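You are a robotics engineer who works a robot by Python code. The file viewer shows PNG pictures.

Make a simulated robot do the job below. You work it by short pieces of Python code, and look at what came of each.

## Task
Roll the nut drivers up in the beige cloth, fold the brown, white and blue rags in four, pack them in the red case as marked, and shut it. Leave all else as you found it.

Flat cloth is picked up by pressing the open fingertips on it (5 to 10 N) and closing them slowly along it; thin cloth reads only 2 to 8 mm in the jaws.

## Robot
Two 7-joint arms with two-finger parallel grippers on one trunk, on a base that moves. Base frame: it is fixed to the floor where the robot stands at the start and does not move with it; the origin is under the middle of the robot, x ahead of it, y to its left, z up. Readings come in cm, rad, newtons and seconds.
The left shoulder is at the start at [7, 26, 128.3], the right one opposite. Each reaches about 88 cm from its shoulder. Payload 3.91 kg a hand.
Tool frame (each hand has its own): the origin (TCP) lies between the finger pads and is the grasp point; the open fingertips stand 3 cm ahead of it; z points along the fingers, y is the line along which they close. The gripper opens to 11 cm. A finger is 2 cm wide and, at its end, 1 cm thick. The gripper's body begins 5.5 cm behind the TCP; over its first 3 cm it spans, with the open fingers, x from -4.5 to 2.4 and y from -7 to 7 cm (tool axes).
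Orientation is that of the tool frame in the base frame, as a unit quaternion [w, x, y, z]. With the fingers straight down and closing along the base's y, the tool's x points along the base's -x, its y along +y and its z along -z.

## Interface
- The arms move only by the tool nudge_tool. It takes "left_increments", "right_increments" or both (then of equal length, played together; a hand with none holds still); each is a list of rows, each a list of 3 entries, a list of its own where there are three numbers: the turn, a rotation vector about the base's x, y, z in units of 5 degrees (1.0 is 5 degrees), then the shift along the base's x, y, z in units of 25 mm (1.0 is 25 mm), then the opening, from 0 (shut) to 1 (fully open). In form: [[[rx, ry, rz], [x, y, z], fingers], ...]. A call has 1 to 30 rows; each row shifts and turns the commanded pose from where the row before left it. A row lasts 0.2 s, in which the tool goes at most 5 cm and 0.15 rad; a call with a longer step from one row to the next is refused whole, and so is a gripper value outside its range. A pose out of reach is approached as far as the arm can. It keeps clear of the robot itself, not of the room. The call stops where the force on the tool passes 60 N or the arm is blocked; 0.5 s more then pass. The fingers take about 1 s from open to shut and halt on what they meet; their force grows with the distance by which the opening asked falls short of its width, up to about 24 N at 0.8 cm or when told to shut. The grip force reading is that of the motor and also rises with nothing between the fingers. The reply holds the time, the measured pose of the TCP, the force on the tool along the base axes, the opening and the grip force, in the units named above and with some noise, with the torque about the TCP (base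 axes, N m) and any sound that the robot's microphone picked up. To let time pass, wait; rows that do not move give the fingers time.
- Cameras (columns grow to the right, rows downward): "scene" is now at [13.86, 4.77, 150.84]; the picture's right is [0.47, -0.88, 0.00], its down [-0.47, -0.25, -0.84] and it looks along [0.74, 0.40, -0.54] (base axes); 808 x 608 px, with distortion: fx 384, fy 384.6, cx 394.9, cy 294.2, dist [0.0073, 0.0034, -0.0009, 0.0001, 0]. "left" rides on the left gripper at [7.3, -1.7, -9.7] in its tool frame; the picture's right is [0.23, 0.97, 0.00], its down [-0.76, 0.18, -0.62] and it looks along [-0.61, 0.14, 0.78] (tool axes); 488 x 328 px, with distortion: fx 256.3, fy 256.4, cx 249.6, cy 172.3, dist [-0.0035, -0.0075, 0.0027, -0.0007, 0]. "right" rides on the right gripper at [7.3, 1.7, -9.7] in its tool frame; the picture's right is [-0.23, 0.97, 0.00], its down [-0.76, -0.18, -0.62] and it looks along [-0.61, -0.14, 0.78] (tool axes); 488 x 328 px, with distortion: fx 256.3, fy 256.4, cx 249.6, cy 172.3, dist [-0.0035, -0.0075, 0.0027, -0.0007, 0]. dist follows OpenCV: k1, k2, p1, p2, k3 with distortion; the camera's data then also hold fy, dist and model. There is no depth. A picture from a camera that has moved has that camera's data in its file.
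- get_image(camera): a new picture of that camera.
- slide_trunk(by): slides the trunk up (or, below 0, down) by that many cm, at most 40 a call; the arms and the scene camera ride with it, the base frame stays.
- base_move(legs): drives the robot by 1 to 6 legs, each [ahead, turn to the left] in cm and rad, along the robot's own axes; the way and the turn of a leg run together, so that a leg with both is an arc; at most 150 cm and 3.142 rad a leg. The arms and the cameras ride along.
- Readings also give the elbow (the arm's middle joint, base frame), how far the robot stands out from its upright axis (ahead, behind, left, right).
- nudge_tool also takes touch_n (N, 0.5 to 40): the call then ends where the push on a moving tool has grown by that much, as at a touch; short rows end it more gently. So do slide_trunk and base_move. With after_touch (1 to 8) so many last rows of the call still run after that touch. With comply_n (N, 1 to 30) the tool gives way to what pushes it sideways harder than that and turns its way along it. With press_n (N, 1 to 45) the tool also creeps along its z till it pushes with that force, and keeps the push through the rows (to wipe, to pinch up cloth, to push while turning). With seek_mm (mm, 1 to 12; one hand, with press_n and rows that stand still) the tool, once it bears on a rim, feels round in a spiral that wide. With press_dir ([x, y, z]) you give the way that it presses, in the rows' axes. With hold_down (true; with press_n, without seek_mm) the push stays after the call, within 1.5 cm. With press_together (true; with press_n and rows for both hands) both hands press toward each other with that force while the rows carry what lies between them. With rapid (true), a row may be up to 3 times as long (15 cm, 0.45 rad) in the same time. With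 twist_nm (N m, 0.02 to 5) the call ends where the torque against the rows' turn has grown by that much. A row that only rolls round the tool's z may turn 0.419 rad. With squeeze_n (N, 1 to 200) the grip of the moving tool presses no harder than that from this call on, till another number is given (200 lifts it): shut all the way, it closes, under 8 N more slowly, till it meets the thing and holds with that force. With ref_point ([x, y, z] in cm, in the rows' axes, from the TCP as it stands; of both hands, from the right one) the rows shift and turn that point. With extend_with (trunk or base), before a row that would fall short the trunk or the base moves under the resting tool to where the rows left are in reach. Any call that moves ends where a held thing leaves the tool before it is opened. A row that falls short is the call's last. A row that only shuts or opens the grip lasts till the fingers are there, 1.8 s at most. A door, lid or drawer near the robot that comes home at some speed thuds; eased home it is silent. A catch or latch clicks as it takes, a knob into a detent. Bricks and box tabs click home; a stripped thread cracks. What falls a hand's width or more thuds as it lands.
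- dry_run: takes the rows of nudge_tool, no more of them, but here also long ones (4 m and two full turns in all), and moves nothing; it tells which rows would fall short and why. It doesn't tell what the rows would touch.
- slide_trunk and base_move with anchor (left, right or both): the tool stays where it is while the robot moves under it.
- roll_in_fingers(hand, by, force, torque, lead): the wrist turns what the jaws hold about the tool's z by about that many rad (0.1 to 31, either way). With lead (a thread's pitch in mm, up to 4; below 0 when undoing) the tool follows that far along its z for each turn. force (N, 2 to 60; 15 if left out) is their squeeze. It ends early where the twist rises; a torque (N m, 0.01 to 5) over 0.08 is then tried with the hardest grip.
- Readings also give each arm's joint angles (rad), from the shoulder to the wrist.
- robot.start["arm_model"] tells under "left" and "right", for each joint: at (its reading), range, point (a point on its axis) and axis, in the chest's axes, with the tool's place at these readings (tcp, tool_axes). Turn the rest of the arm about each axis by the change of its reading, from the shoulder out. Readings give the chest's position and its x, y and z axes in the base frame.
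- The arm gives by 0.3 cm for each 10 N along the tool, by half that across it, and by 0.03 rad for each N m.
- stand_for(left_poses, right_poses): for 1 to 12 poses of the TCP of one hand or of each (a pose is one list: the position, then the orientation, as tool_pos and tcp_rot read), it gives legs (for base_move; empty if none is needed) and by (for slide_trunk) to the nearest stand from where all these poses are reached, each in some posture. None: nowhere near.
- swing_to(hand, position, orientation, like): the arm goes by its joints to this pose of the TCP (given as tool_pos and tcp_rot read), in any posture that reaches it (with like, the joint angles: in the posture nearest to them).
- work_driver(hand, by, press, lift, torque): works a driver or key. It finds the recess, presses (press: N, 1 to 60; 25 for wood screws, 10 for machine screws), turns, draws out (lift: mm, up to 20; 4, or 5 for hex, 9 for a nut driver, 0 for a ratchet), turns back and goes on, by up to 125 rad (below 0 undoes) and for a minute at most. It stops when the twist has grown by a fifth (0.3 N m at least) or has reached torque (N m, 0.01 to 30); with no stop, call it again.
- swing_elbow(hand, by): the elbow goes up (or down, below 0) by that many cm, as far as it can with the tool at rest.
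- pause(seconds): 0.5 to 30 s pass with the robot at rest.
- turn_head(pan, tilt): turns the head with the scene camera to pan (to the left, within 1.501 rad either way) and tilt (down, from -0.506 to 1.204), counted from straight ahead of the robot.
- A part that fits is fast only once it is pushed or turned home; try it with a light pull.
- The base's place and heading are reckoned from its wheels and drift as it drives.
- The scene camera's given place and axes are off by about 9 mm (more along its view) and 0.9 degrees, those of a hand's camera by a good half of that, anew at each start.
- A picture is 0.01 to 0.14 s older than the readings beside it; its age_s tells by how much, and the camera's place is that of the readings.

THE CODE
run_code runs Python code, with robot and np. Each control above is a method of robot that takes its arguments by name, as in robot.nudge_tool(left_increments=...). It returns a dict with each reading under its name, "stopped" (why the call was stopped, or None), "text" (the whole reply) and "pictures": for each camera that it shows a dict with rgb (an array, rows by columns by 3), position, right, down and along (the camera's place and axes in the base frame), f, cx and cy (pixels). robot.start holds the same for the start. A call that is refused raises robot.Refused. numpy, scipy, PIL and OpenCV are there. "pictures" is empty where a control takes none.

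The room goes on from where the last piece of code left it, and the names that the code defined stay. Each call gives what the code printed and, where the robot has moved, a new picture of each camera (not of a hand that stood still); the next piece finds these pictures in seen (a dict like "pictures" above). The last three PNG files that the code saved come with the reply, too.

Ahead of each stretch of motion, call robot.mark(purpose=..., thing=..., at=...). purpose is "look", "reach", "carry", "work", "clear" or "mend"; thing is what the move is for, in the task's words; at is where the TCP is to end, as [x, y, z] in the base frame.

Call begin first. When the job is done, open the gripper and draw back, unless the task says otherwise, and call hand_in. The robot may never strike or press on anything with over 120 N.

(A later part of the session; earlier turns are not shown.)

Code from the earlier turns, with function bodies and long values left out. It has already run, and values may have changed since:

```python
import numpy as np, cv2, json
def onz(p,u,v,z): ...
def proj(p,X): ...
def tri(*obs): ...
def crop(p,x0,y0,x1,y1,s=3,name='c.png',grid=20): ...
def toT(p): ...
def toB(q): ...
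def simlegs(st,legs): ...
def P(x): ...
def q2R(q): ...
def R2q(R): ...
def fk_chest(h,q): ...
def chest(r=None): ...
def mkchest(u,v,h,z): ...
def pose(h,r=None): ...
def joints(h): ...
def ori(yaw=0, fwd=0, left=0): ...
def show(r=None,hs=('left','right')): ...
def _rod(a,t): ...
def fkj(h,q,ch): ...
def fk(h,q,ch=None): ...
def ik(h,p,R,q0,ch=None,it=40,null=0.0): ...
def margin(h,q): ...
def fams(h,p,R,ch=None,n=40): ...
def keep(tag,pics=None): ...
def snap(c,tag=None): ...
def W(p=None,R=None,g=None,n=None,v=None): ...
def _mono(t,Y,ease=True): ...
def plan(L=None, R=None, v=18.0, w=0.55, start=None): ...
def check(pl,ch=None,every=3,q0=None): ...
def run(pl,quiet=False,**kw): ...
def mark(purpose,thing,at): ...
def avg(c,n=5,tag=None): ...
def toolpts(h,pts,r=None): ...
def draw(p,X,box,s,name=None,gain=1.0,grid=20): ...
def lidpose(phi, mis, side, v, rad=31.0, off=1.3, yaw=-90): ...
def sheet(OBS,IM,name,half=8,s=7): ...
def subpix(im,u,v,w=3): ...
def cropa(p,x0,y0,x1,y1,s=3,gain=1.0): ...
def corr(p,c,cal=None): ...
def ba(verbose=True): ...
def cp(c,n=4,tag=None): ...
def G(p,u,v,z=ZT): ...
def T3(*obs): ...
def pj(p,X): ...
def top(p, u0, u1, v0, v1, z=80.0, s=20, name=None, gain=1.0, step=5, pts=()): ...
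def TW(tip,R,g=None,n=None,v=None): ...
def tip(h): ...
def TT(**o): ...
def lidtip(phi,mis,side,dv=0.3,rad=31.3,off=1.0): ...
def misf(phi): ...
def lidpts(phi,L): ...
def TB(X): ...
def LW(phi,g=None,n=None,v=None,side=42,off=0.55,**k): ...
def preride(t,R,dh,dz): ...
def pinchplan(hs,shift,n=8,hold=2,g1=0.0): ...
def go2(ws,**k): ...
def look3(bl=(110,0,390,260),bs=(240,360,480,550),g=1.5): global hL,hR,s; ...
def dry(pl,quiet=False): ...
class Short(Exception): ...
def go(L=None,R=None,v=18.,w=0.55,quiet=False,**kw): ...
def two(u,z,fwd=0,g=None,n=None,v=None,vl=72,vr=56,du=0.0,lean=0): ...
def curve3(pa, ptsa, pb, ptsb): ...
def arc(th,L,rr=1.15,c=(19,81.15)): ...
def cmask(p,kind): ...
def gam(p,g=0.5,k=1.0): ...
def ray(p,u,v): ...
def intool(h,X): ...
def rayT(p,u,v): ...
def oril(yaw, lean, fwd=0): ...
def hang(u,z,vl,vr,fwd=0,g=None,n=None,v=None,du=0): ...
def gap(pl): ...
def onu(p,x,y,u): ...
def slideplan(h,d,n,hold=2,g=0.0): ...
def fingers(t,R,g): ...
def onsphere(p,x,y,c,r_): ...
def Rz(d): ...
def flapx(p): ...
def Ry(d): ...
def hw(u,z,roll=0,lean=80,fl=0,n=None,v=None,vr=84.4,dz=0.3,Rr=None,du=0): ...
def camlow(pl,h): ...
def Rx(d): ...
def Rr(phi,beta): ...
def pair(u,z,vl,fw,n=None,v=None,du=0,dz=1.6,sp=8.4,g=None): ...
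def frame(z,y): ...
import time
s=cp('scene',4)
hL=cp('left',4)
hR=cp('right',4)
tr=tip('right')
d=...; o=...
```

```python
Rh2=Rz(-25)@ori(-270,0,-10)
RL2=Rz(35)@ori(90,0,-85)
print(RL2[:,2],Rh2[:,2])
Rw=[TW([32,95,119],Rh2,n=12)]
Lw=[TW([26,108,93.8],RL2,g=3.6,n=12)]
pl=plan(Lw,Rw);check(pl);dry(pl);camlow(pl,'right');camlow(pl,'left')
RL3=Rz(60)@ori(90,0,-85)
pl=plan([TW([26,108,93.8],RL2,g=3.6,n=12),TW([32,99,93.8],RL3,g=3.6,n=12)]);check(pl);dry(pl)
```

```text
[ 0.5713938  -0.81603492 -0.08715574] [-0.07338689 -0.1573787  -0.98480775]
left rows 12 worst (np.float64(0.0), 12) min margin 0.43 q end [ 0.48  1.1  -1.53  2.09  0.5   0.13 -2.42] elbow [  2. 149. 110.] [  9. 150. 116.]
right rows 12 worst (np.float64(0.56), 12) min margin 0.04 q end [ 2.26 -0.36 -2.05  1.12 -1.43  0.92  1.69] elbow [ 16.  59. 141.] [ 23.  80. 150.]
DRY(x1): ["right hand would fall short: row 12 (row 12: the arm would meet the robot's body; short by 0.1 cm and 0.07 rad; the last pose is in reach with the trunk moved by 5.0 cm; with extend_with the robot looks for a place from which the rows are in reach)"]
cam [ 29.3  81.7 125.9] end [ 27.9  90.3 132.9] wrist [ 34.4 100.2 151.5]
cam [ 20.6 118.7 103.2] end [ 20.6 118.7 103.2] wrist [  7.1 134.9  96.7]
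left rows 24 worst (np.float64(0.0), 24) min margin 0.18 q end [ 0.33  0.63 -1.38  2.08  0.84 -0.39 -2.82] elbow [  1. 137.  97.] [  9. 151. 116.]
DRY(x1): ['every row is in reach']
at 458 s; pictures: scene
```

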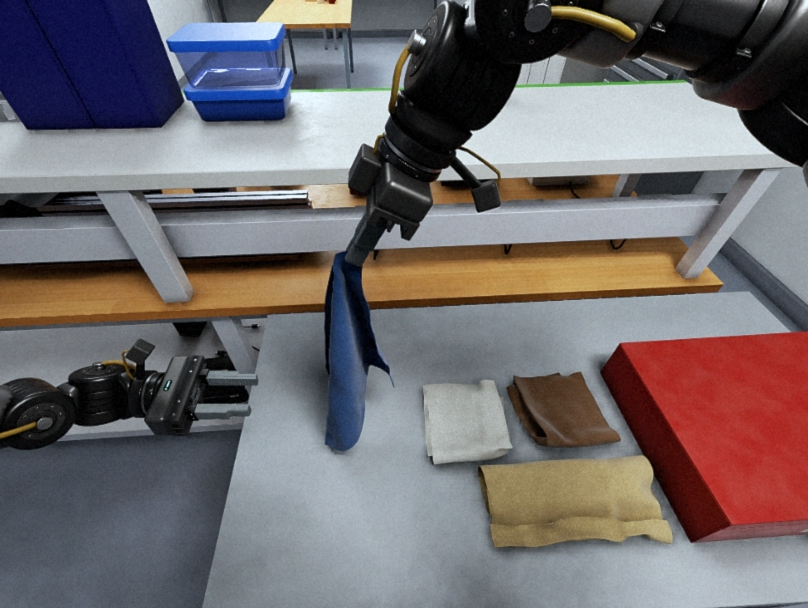

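```python
for ln,fw,vv,yw in [(0,0,94,-25),(0,10,94,-25),(-5,10,93,-25),(-8,15,93,-25),(0,10,94,-15)]:
    Rh2=Rz(yw)@ori(-270,fw,ln)
    pl=plan(None,[TW([32,vv,119],Rh2,n=12)]);print(ln,fw,vv,Rh2[:,2].round(2));check(pl);dry(pl)
```

```text
0 0 94 [ 0.  0. -1.]
right rows 12 worst (np.float64(0.0), 12) min margin 0.25 q end [ 2.27 -0.16 -1.95  1.41 -1.19  0.76  1.96] elbow [ 18.  59. 141.] [ 23.  73. 151.]
DRY(x1): ['every row is in reach']
0 10 94 [ 0.16 -0.07 -0.98]
right rows 12 worst (np.float64(0.0), 12) min margin 0.22 q end [ 2.31 -0.18 -1.93  1.51 -1.21  0.6   2.06] elbow [ 16.  59. 141.] [ 23.  74. 152.]
DRY(x1): ['every row is in reach']
-5 10 93 [ 0.12 -0.15 -0.98]
right rows 12 worst (np.float64(0.0), 12) min margin 0.16 q end [ 2.34 -0.24 -2.    1.45 -1.23  0.7   1.99] elbow [ 16.  59. 141.] [ 23.  76. 152.]
DRY(x1): ['every row is in reach']
-8 15 93 [ 0.18 -0.23 -0.96]
right rows 12 worst (np.float64(0.0), 12) min margin 0.09 q end [ 2.37 -0.31 -2.03  1.44 -1.26  0.68  2.  ] elbow [ 14.  59. 141.] [ 23.  79. 152.]
DRY(x1): ['every row is in reach']
0 10 94 [ 0.17 -0.04 -0.98]
right rows 12 worst (np.float64(0.0), 12) min margin 0.25 q end [ 2.31 -0.15 -1.91  1.55 -1.19  0.57  1.91] elbow [ 17.  59. 141.] [ 23.  73. 152.]
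DRY(x1): ['every row is in reach']
at 458 s; pictures: scene
```

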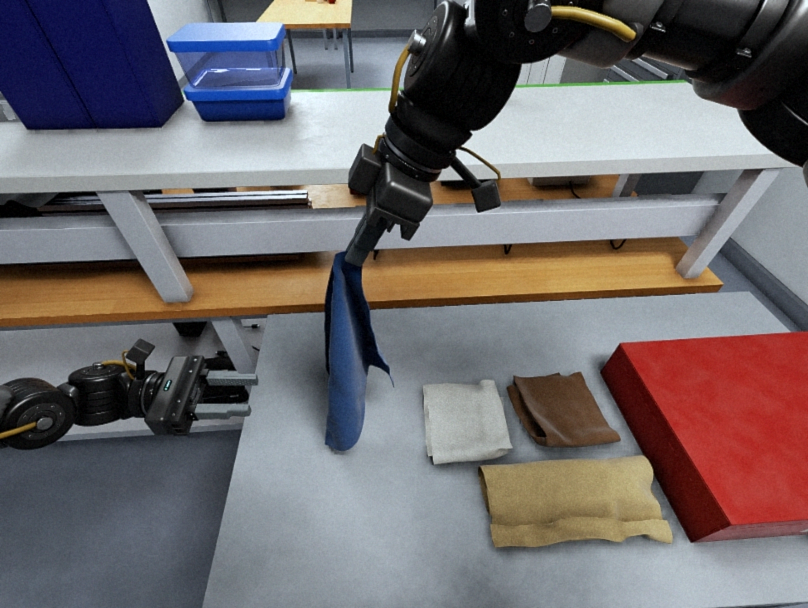

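```python
Rh2=Rz(-25)@ori(-270,3,-3)
RL2=Rz(32)@ori(90,0,-85)
Rw=[TW([32,94.5,119],Rh2,n=14)]
Lw=[TW([26,108,93.5],RL2,g=3.6,n=14)]
mark('reach','blue rag',Lw[-1]['p'])
go(Lw,Rw)
time.sleep(3.6)
s=cp('scene',4); hL=cp('left',4); hR=cp('right',4)
draw(s,[],(270,230,420,470),5,'s.png',1.8)
draw(hL,[],(130,0,340,210),6,'l.png',2.2)
```

```text
t 461.5 stopped None base [-17.8  92.3] -0.052 chest z 127.96
left [ 24.41 110.51  93.74] z [ 0.53 -0.85 -0.09] y [-0.85 -0.53 -0.01] F [-1.4 -0.6 -1.4] open 3.56 gf 0.0 q [ 0.71  1.09 -1.83  2.05  0.61  0.18 -2.37] elb [  5. 149. 112.]
right [ 31.94  94.78 122.03] z [ 0.03 -0.07 -1.  ] y [-0.9   0.42 -0.06] F [-0.2  0.2 -0.3] open 0.2 gf 21.6 q [ 2.28 -0.22 -1.97  1.36 -1.24  0.76  1.94] elb [ 17.  76. 151.]
["left joints allow a turn about the tool's z of: [0.524, -5.411]", "right joints allow a turn about the tool's z of: [1.047, -1.571]"]
at 464 s; pictures: scene, right, left, s.png, l.png
```

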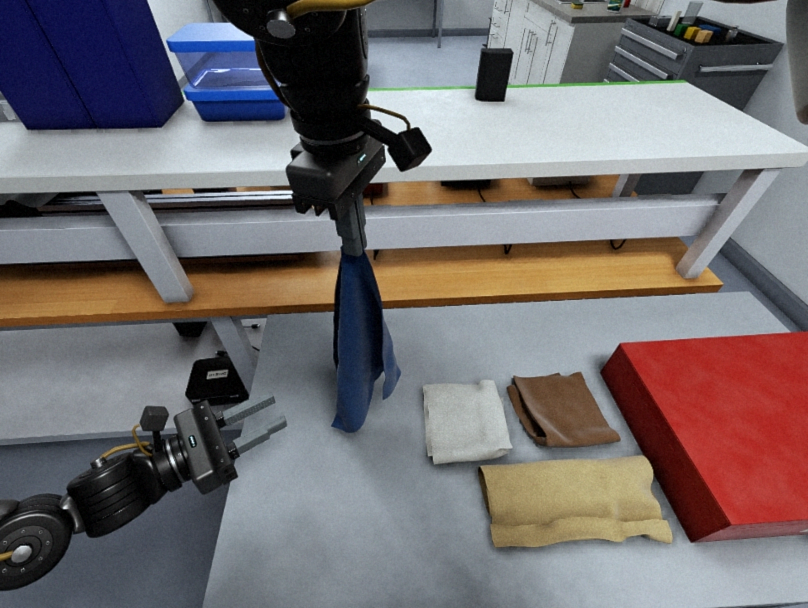

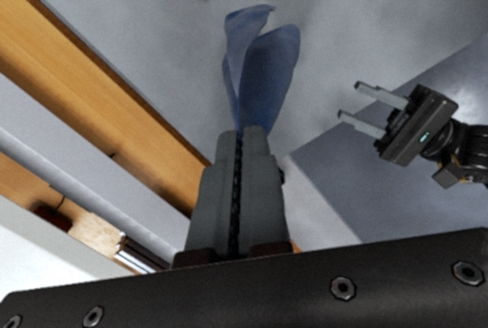

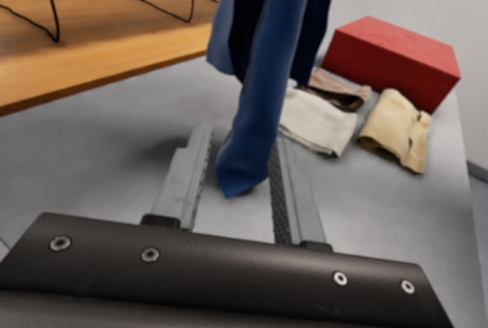

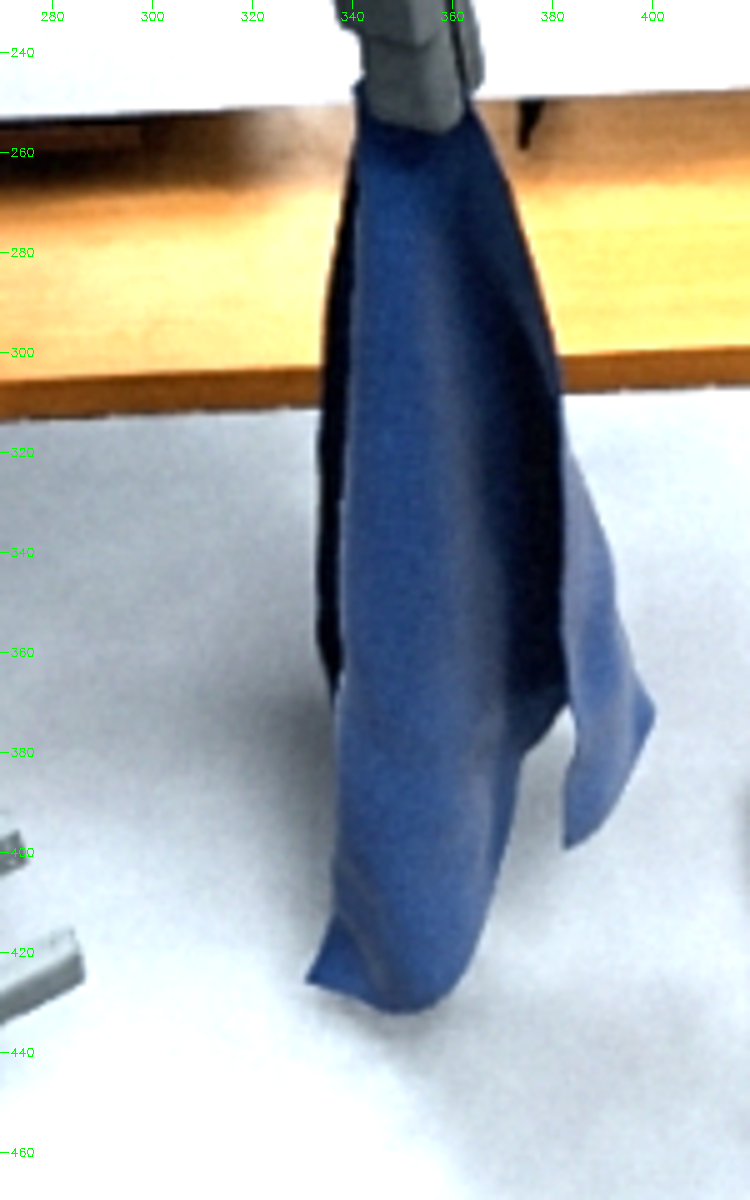

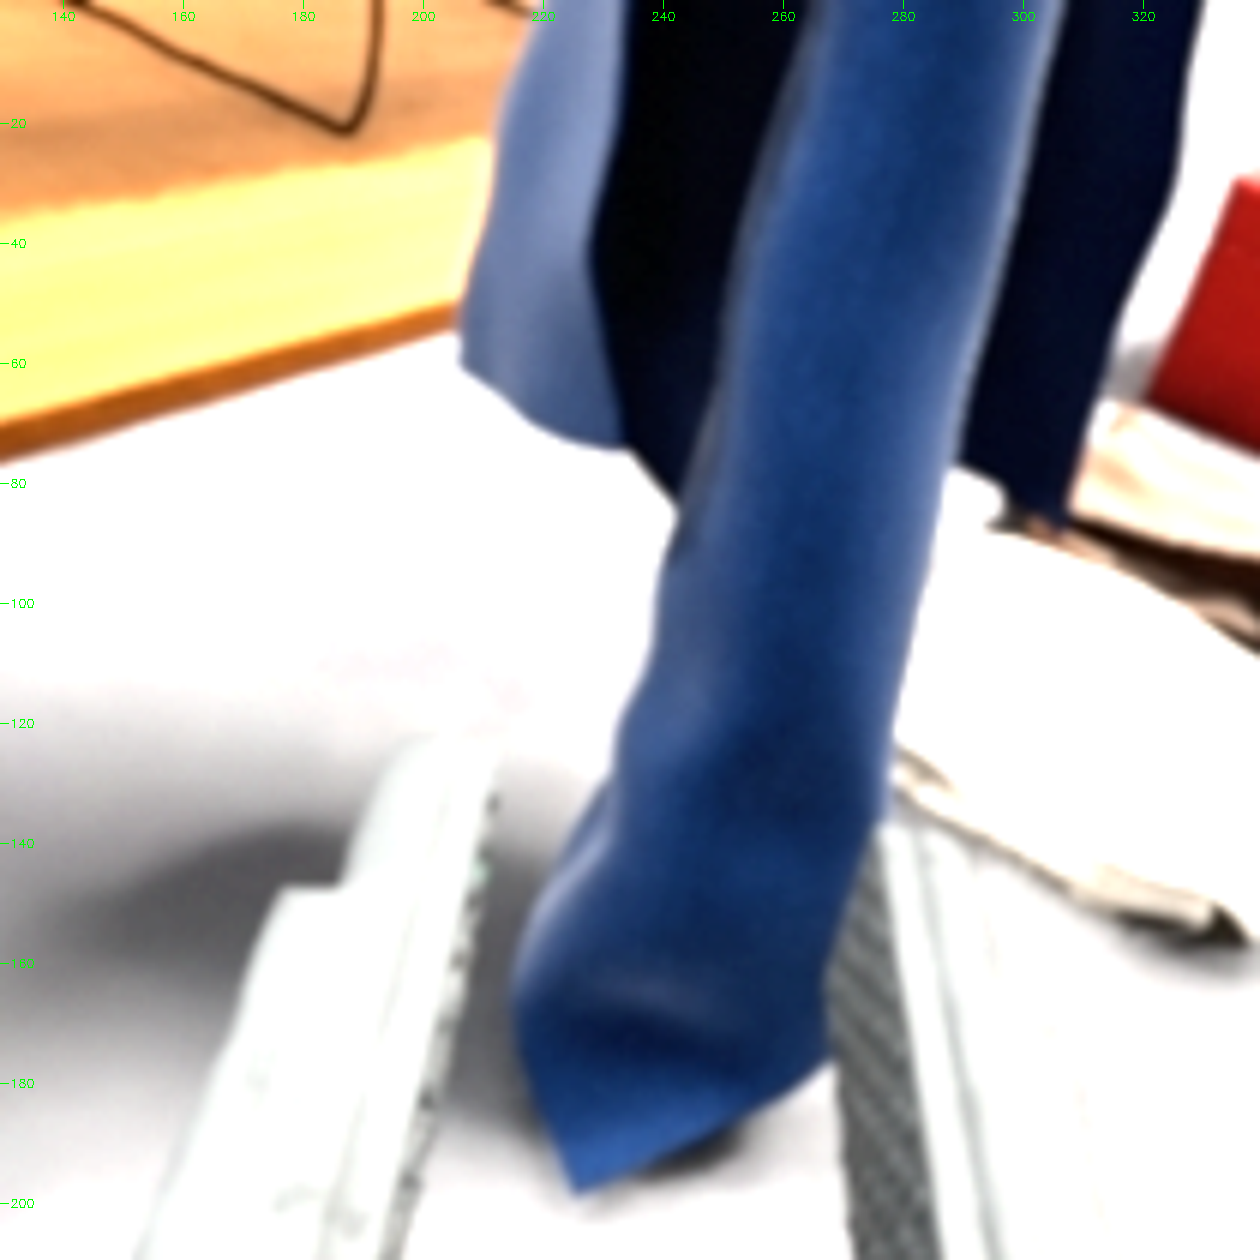

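```python
draw(hR,[],(200,0,330,220),5,'r.png',1.8)
tr=tip('right')
for px in [(234,74),(207,60),(228,42),(234,2),(248,74),(268,74),(288,74)]:
    print(px)
    o,d=rayT(hL,*px)
    for z in np.arange(90,102.1,1.0):
        X=o+(z-80)*d
        if 95<X[1]<104: print('  ',X.round(1), np.linalg.norm(X-tr).round(1), np.round(pj(s,X),0),np.round(pj(hR,X),0), np.round(intool('left',X),1))
print(T3((hL,226,198),(s,331,425)))
print(T3((hL,306,88),(s,383,399),(hR,272,9)))
```

```text
(234, 74)
   [35.3 95.3 91. ] 28.2 [[363. 363.]] [[245.  63.]] [-1.2 -1.2 18.8]
   [34.  97.4 92. ] 27.3 [[351. 366.]] [[260.  71.]] [-0.4 -1.2 16.3]
   [32.7 99.5 93. ] 26.5 [[338. 370.]] [[276.  79.]] [ 0.4 -1.2 13.8]
   [ 31.5 101.5  94. ] 26.0 [[324. 373.]] [[291.  88.]] [ 1.2 -1.2 11.3]
   [ 30.2 103.6  95. ] 25.7 [[310. 377.]] [[308.  96.]] [ 2.  -1.3  8.8]
(207, 60)
   [39.3 95.2 91. ] 29.0 [[364. 345.]] [[225.  79.]] [-1.  -4.5 21. ]
   [37.7 97.3 92. ] 27.7 [[352. 349.]] [[241.  86.]] [-0.2 -4.2 18.3]
   [36.  99.4 93. ] 26.8 [[340. 353.]] [[257.  92.]] [ 0.6 -4.  15.6]
   [ 34.4 101.4  94. ] 26.1 [[326. 358.]] [[274.  99.]] [ 1.3 -3.7 12.9]
   [ 32.8 103.5  95. ] 25.7 [[312. 364.]] [[292. 106.]] [ 2.1 -3.4 10.2]
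(228, 42)
   [36.5 95.7 94. ] 25.5 [[361. 347.]] [[238.  76.]] [ 1.9 -2.4 18.9]
   [34.6 98.4 95. ] 24.5 [[344. 353.]] [[261.  86.]] [ 2.6 -2.3 15.5]
   [ 32.8 101.2  96. ] 24.0 [[325. 360.]] [[283.  96.]] [ 3.3 -2.2 12.1]
   [ 30.9 103.9  97. ] 24.0 [[306. 366.]] [[306. 106.]] [ 4.  -2.   8.7]
(234, 2)
   [35.2 97.6 98. ] 21.5 [[347. 339.]] [[253.  91.]] [ 5.6 -2.4 16.2]
   [ 32.  102.4  99. ] 21.5 [[315. 353.]] [[294. 108.]] [ 6.2 -2.2 10.4]
(248, 74)
   [33.2 96.  92. ] 27.1 [[359. 370.]] [[259.  60.]] [-0.3  0.2 17.1]
   [32.  98.2 93. ] 26.3 [[345. 373.]] [[275.  69.]] [ 0.5  0.  14.5]
   [ 30.8 100.4  94. ] 25.7 [[331. 376.]] [[291.  79.]] [ 1.3 -0.1 11.9]
   [ 29.7 102.6  95. ] 25.5 [[316. 380.]] [[307.  88.]] [ 2.1 -0.3  9.4]
(268, 74)
   [30.9 96.2 93. ] 26.1 [[357. 378.]] [[273.  52.]] [ 0.6  2.  15.6]
   [29.9 98.6 94. ] 25.5 [[342. 381.]] [[290.  64.]] [ 1.4  1.7 12.9]
   [ 28.8 101.   95. ] 25.1 [[325. 385.]] [[307.  75.]] [ 2.2  1.3 10.2]
   [ 27.7 103.4  96. ] 25.1 [[308. 388.]] [[324.  87.]] [2.9 0.9 7.5]
(288, 74)
   [28.8 96.7 94. ] 25.3 [[353. 387.]] [[289.  46.]] [ 1.5  3.6 14. ]
   [27.8 99.3 95. ] 24.9 [[336. 389.]] [[307.  60.]] [ 2.2  3.  11.1]
   [ 26.9 102.   96. ] 24.7 [[317. 392.]] [[324.  74.]] [3.  2.4 8.3]
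(array([ 29.35, 101.87,  80.29]), [0.06, 0.06])
(array([27.99, 92.1 , 91.6 ]), [0.1, 0.21, 0.2])
at 464 s; pictures: r.png
```

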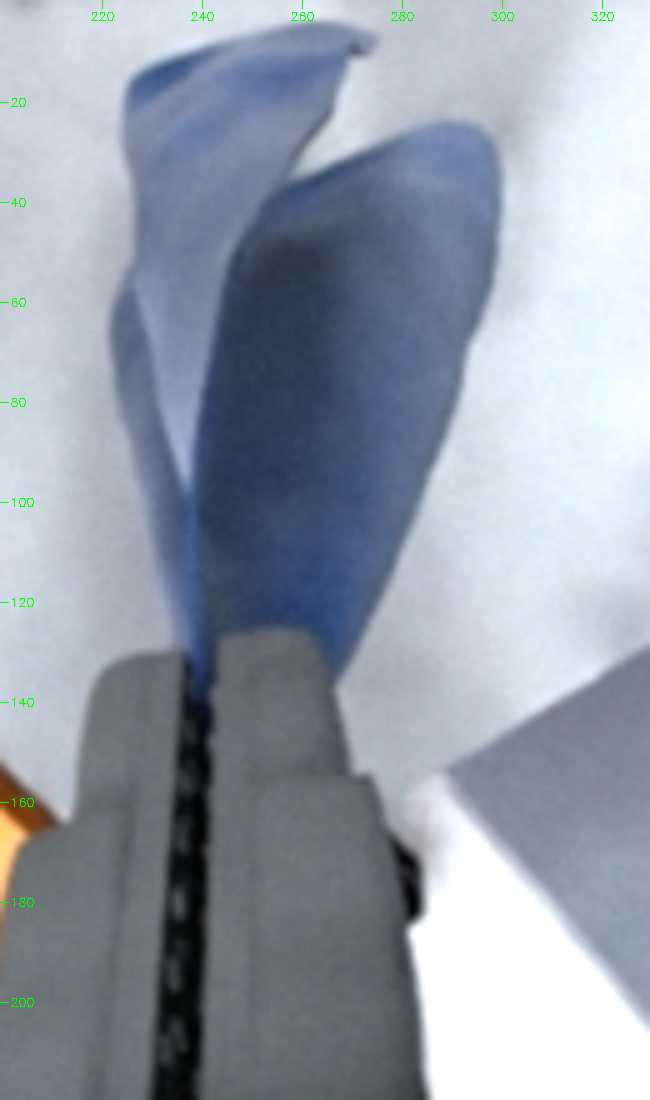

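```python
C1=np.array([33.1,98.9,92.7])
RL3=Rz(35)@ori(90,0,-86)
def tipfor(C,R,x,y,dz): # corner at tool (x,y), dz behind the tips
    return C-R[:,0]*x-R[:,1]*y+R[:,2]*dz
t1=tipfor(C1,RL3,-1.0,1.3,-3.5);print(t1)
mark('reach','blue rag',TW(tipfor(C1,RL3,-1.0,1.3,2),RL3)['p'])
go([TW(t1,RL3,g=4.0,v=9)])
time.sleep(3.6)
s0,hL0=s,hL
s=cp('scene',4); hL=cp('left',4); hR=cp('right',4)
draw(s,[],(290,300,410,440),8,'s.png',1.8)
draw(hL,[],(150,0,360,210),6,'l.png',2.2)
```

```text
[ 32.20228101 102.44855642  93.94171171]
t 465.9 stopped None base [-17.8  92.3] -0.052 chest z 127.96
left [ 30.53 104.94  94.16] z [ 0.58 -0.81 -0.07] y [-0.82 -0.58  0.  ] F [-1.5 -0.4 -1.7] open 3.85 gf 0.1 q [ 0.76  0.92 -1.75  1.96  0.58  0.02 -2.31] elb [  9. 145. 109.]
["left joints allow a turn about the tool's z of: [0.698, -5.411]"]
at 466 s; pictures: scene, left, s.png, l.png
```

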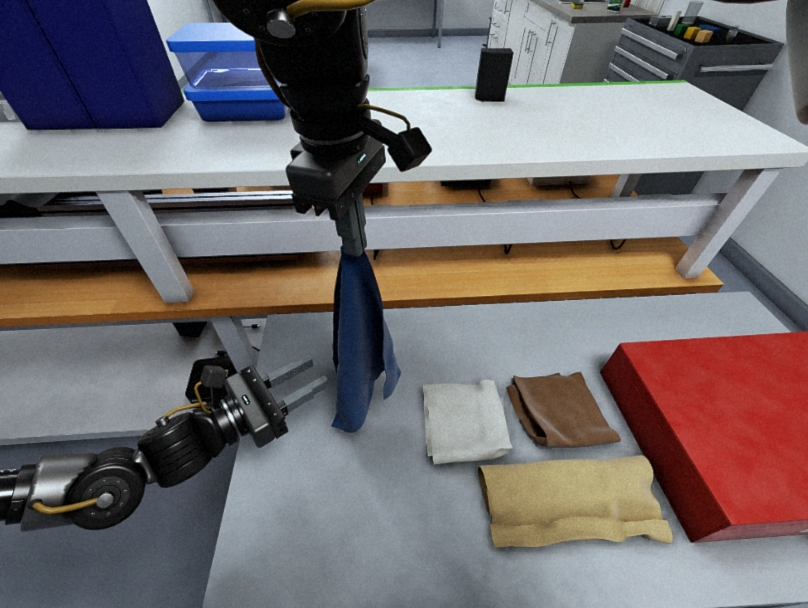

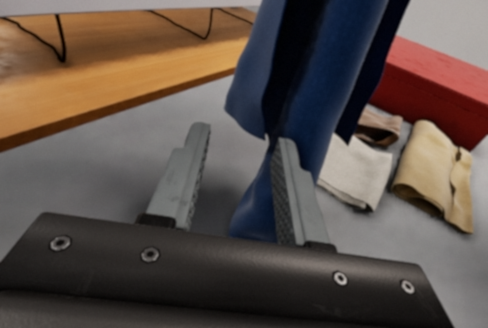

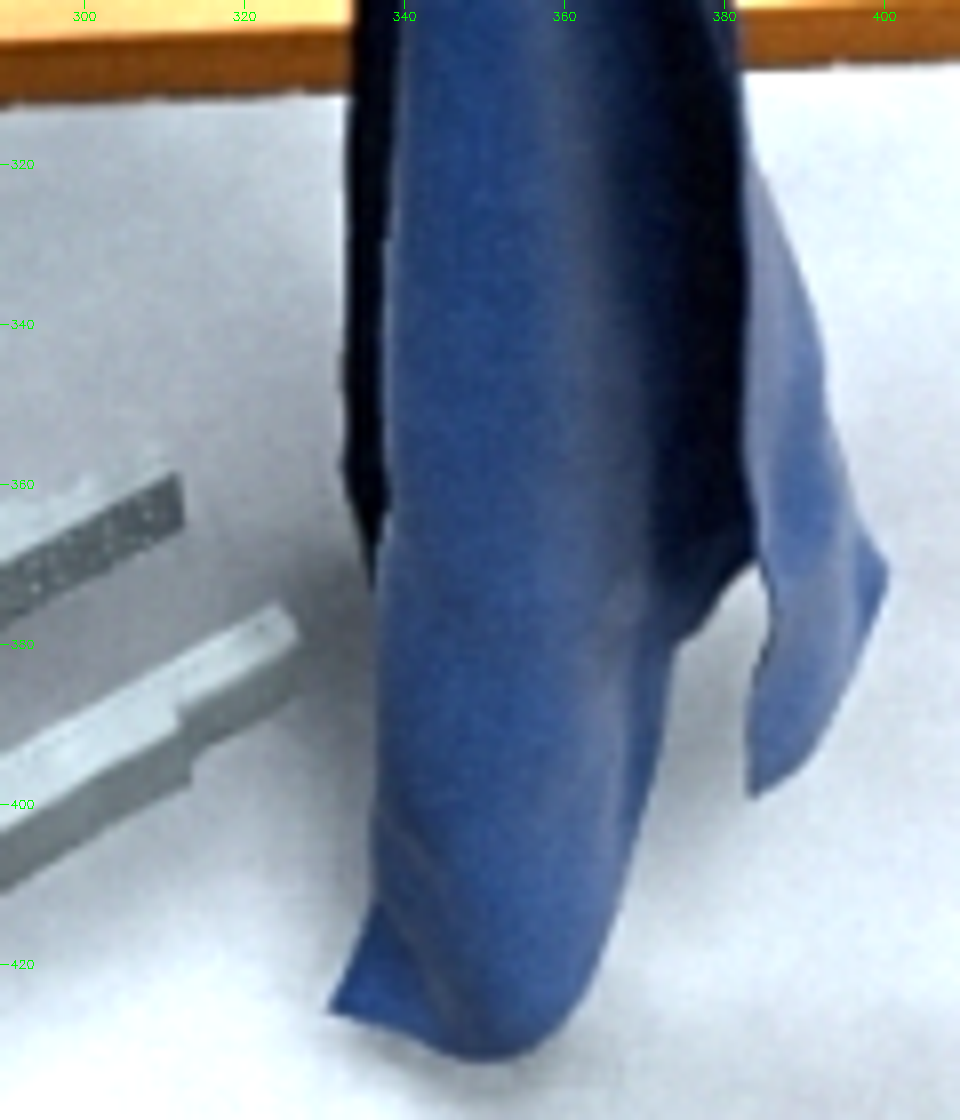

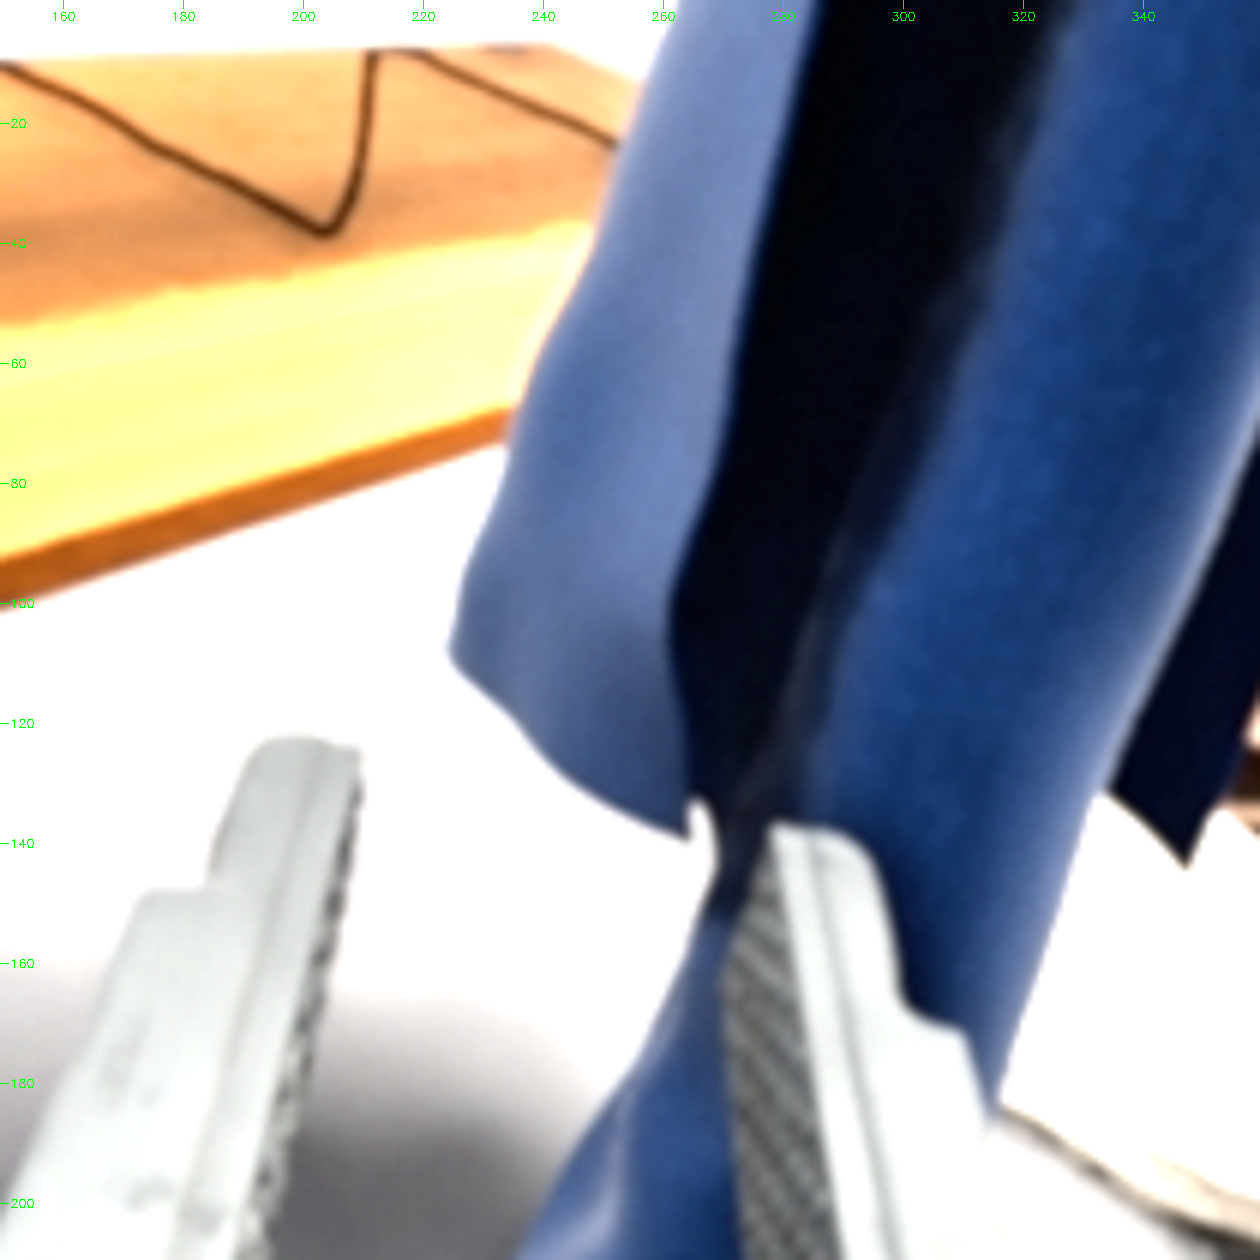

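```python
for a,b in [((234,74.5),(264.5,139.5)),((228,42),(261,101)),((207,60),(225,109)),((222,73),(246,131))]:
    X,e=T3((hL0,*a),(hL,*b));print(X,e,np.round(intool('left',X),2),np.round(pj(s,X),0))
print(T3((hL0,306,88),(hL,347,144)))
```

```text
[ 31.95 100.65  93.59] [0.07, 0.07] [-0.26  1.32  4.35] [[330. 372.]]
[ 32.81 100.97  96.  ] [0.1, 0.1] [2.16 0.44 4.42] [[327. 359.]]
[37.22 97.95 92.28] [0.06, 0.06] [-1.19 -1.41  9.68] [[348. 350.]]
[34.03 99.49 92.58] [0.02, 0.02] [-1.11  0.3   6.57] [[338. 365.]]
(array([28.03, 91.89, 91.62]), [0.0, 0.0])
at 466 s; pictures: none, as the robot has not moved
```

```python
p,Rm=pose('left')
for y in (1.925,-1.925):
    for x in (1,-1):
        X=p+Rm@np.array([x,y,3]);print(x,y,X.round(1),np.round(pj(s,X),1),np.round(pj(hL,X),1))
for cam,px in ((hL,(264.5,139.5)),(hL0,(234,74.5))):
    o,d=rayT(cam,*px)
    for z in np.arange(92.4,94.1,0.3):
        X=o+(z-80)*d
        print('  ',X.round(1), np.linalg.norm(X-tr).round(1), np.round(pj(s,X),1),np.round(pj(hL0,X),1),np.round(pj(hL,X),1), np.round(intool('left',X),1))
draw(hL0,[],(200,30,260,100),14,'l0.png',3,10)
draw(s,[],(315,335,365,390),16,'s.png',2.2,10)
```

```text
1 1.925 [ 30.7 101.3  94.9] [[324.1 374.1]] [[279.9 135.6]]
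-1 1.925 [ 30.6 101.4  92.9] [[325.  381.3]] [[270.5 162.8]]
1 -1.925 [ 33.9 103.6  94.9] [[312.1 358.3]] [[213.9 122.1]]
-1 -1.925 [ 33.8 103.7  92.9] [[313.2 365.6]] [[209.3 151.2]]
   [32.7 98.9 92.4] 27.0 [[341.5 372. ]] [[237.2  79.2]] [[264.4 139.5]] [-1.3  1.8  6.3]
   [32.5 99.3 92.7] 26.8 [[338.8 372.1]] [[236.8  78. ]] [[264.4 139.5]] [-1.   1.7  5.8]
   [32.3 99.7 93. ] 26.5 [[336.  372.1]] [[236.4  76.7]] [[264.4 139.5]] [-0.8  1.6  5.3]
   [ 32.1 100.2  93.3] 26.3 [[333.2 372.2]] [[236.   75.4]] [[264.4 139.5]] [-0.5  1.5  4.9]
   [ 31.9 100.6  93.6] 26.1 [[330.4 372.2]] [[235.6  74. ]] [[264.4 139.5]] [-0.2  1.4  4.4]
   [ 31.7 101.   93.9] 25.9 [[327.5 372.2]] [[235.1  72.5]] [[264.4 139.5]] [0.  1.3 3.9]
   [33.4 98.3 92.4] 26.9 [[345.3 367.9]] [[234.2  74.5]] [[260.4 131.6]] [-1.2  1.5  7.2]
   [33.1 98.9 92.7] 26.7 [[341.3 369. ]] [[234.3  74.5]] [[261.  133.6]] [-1.   1.4  6.4]
   [32.7 99.5 93. ] 26.5 [[337.3 370.1]] [[234.3  74.5]] [[261.5 135.7]] [-0.8  1.4  5.7]
   [ 32.3 100.2  93.3] 26.3 [[333.3 371.2]] [[234.3  74.5]] [[262.1 138.1]] [-0.5  1.3  5. ]
   [ 31.9 100.8  93.6] 26.2 [[329.2 372.3]] [[234.3  74.5]] [[262.8 140.6]] [-0.3  1.3  4.2]
   [ 31.5 101.4  93.9] 26.1 [[325.  373.4]] [[234.3  74.5]] [[263.6 143.4]] [-0.   1.2  3.5]
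at 466 s; pictures: l0.png, s.png
```

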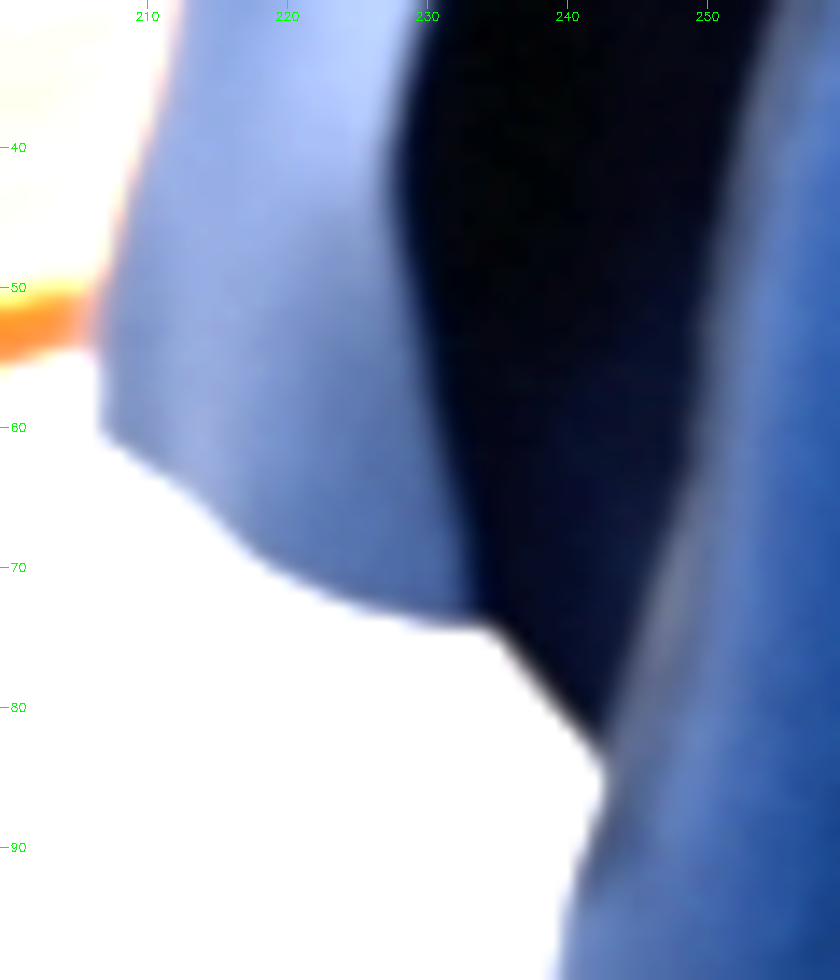

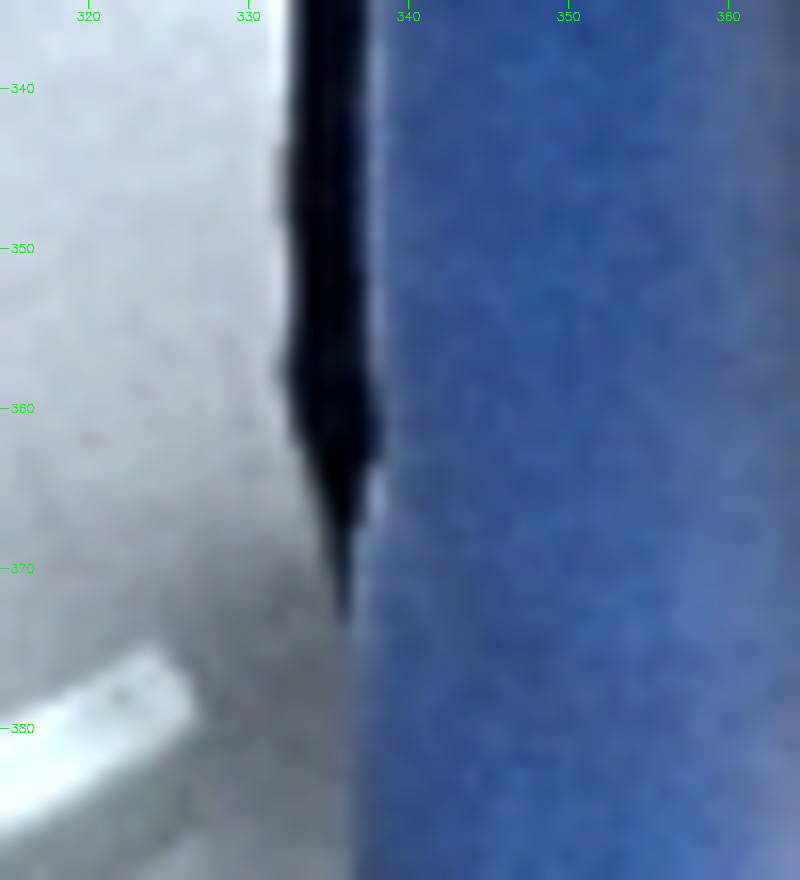

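```python
t2=tip('left')+Rm@np.array([0.45,0.1,4.5])
go([TW(t2,RL3,v=5)])
time.sleep(2)
s=cp('scene',4); hL=cp('left',4)
draw(s,[],(290,300,410,440),8,'s.png',1.8)
draw(hL,[],(160,30,370,240),6,'l.png',2.2)
```

```text
t 467.6 stopped None base [-17.8  92.3] -0.052 chest z 127.92
left [ 33.01 101.2   94.25] z [ 0.57 -0.82 -0.07] y [-0.82 -0.57 -0.  ] F [-1.6 -0.5 -1.4] open 3.85 gf 0.1 q [ 0.81  0.82 -1.74  1.9   0.55 -0.04 -2.27] elb [ 12. 142. 108.]
["left joints allow a turn about the tool's z of: [0.698, -5.411]"]
at 468 s; pictures: scene, left, s.png, l.png
```

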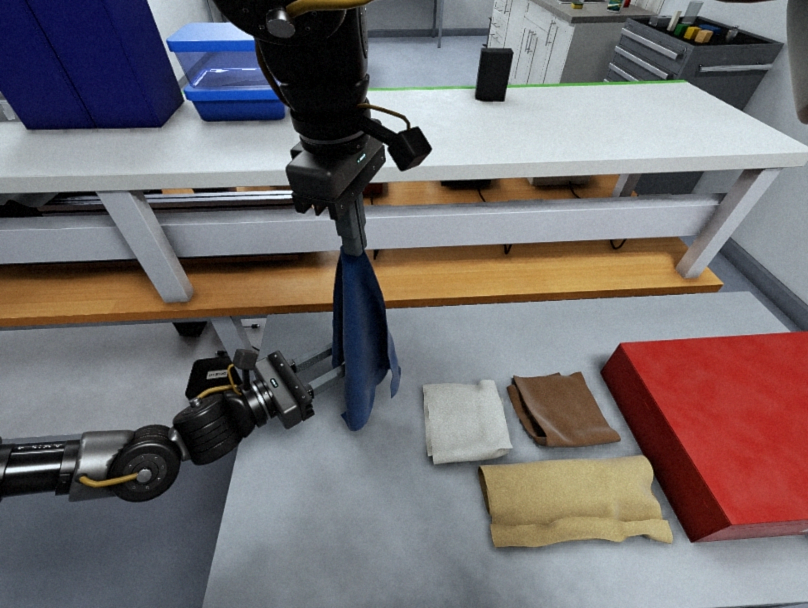

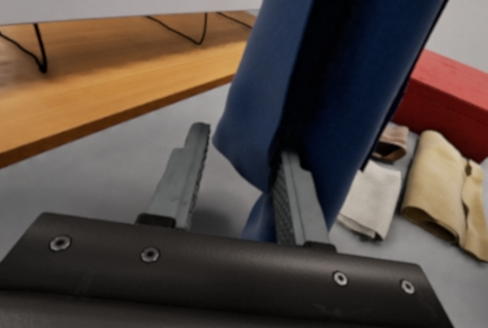

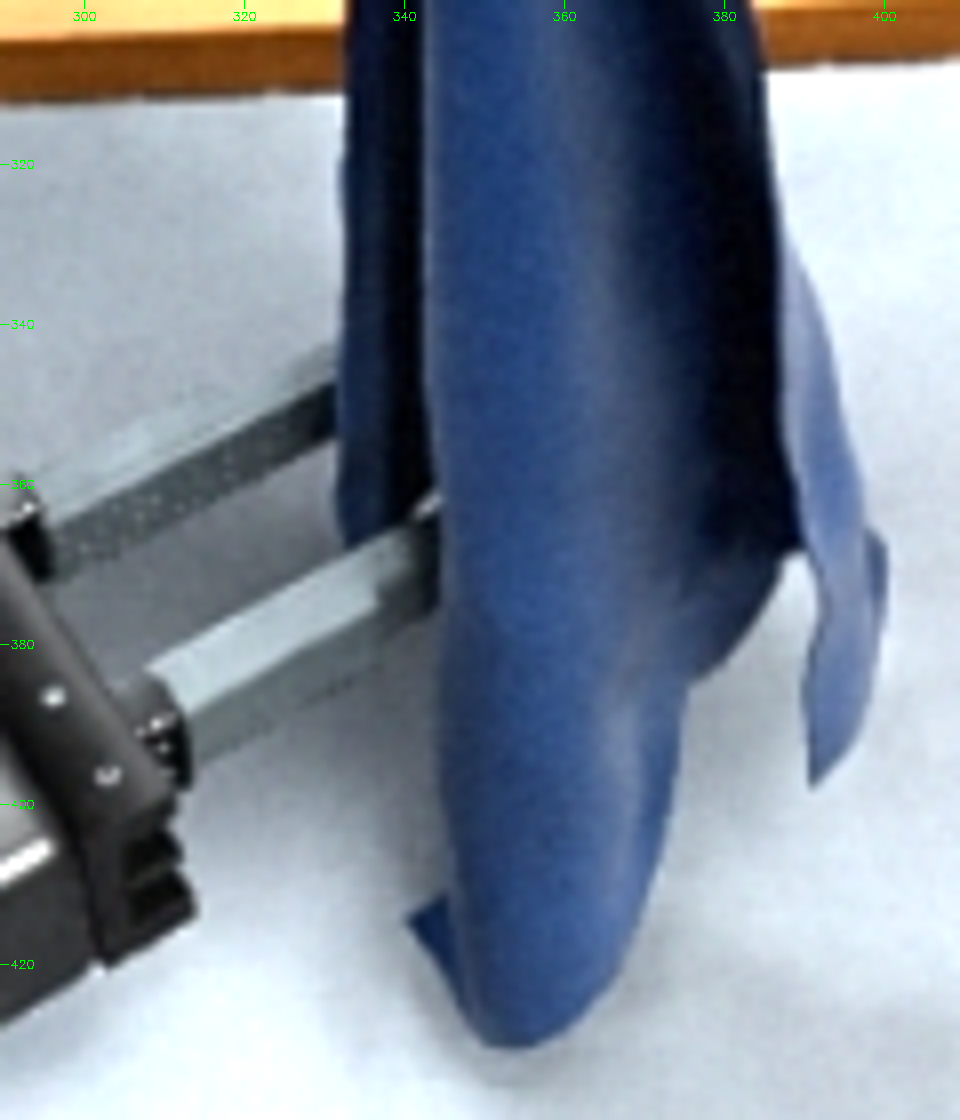

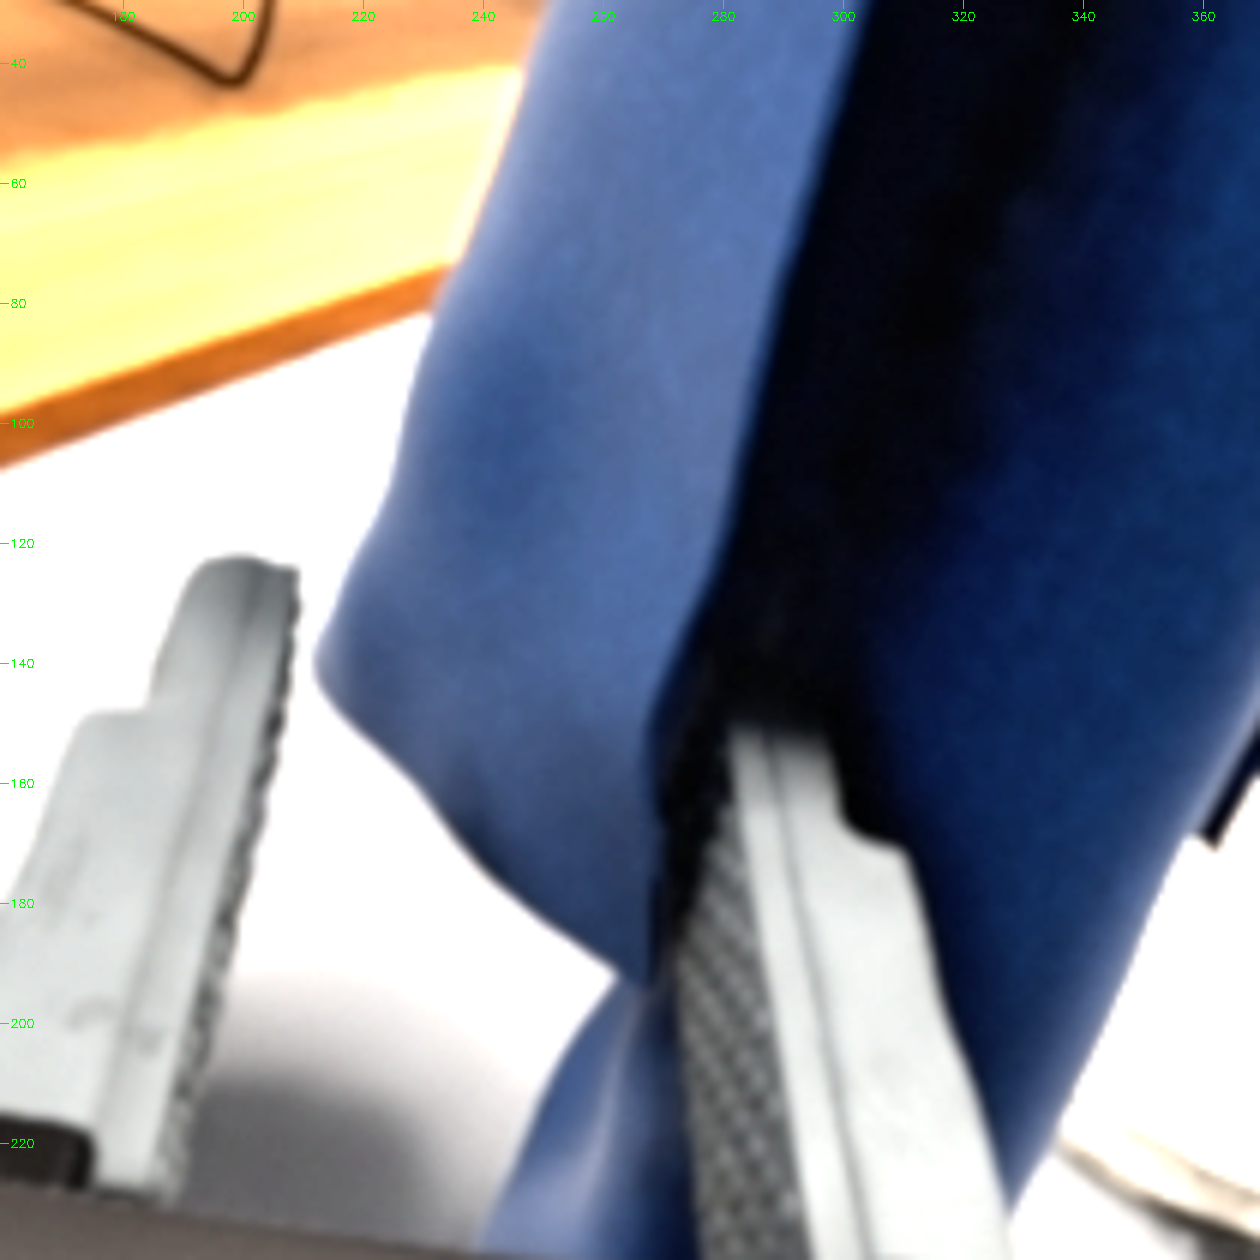

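```python
for px in [(268,195),(267,153),(212,141)]:
    o,d=rayT(hL,*px);print(px)
    for z in ([92.7,93,93.3,93.6] if px[1]>190 else [95,95.3,95.6] if px[0]>260 else [92,92.3]):
        X=o+(z-80)*d;print('  ',X.round(1),np.round(pj(s,X),1),np.round(intool('left',X),2))
```

```text
(268, 195)
   [31.8 99.8 92.7] [[335.7 375.5]] [-1.51  1.81  0.55]
   [ 31.7 100.1  93. ] [[333.7 375.1]] [-1.24  1.71  0.24]
   [ 31.6 100.4  93.3] [[331.7 374.6]] [-0.96  1.62 -0.07]
   [ 31.5 100.7  93.6] [[329.7 374.1]] [-0.68  1.53 -0.38]
(267, 153)
   [32.8 99.5 95. ] [[336.2 362.4]] [0.84 1.14 1.18]
   [32.6 99.9 95.3] [[333.6 362.2]] [1.11 1.04 0.76]
   [ 32.5 100.3  95.6] [[330.9 362.1]] [1.38 0.95 0.34]
(212, 141)
   [37.7 97.9 92. ] [[349.1 348.8]] [-1.86 -1.9   5.55]
   [37.4 98.2 92.3] [[347. 349.]] [-1.59 -1.89  5.12]
at 468 s; pictures: none, as the robot has not moved
```

```python
t3=tip('left')+Rm@np.array([-0.3,0.4,-0.3])
go([TW(t3,RL3,g=0,n=6),W(n=3)])
hL=cp('left',4); s=cp('scene',4)
draw(s,[],(290,300,410,440),8,'s.png',1.8)
draw(hL,[],(160,30,370,240),6,'l.png',2.2)
```

```text
t 471.2 stopped None base [-17.8  92.3] -0.052 chest z 127.92
left [ 32.54 101.18  94.03] z [ 0.57 -0.82 -0.07] y [-0.82 -0.57  0.  ] F [-1.5 -0.4 -1.5] open 0.2 gf 24.5 q [ 0.8   0.82 -1.75  1.9   0.56 -0.04 -2.28] elb [ 12. 142. 108.]
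["left joints allow a turn about the tool's z of: [0.698, -5.411]"]
at 471 s; pictures: scene, left, s.png, l.png
```

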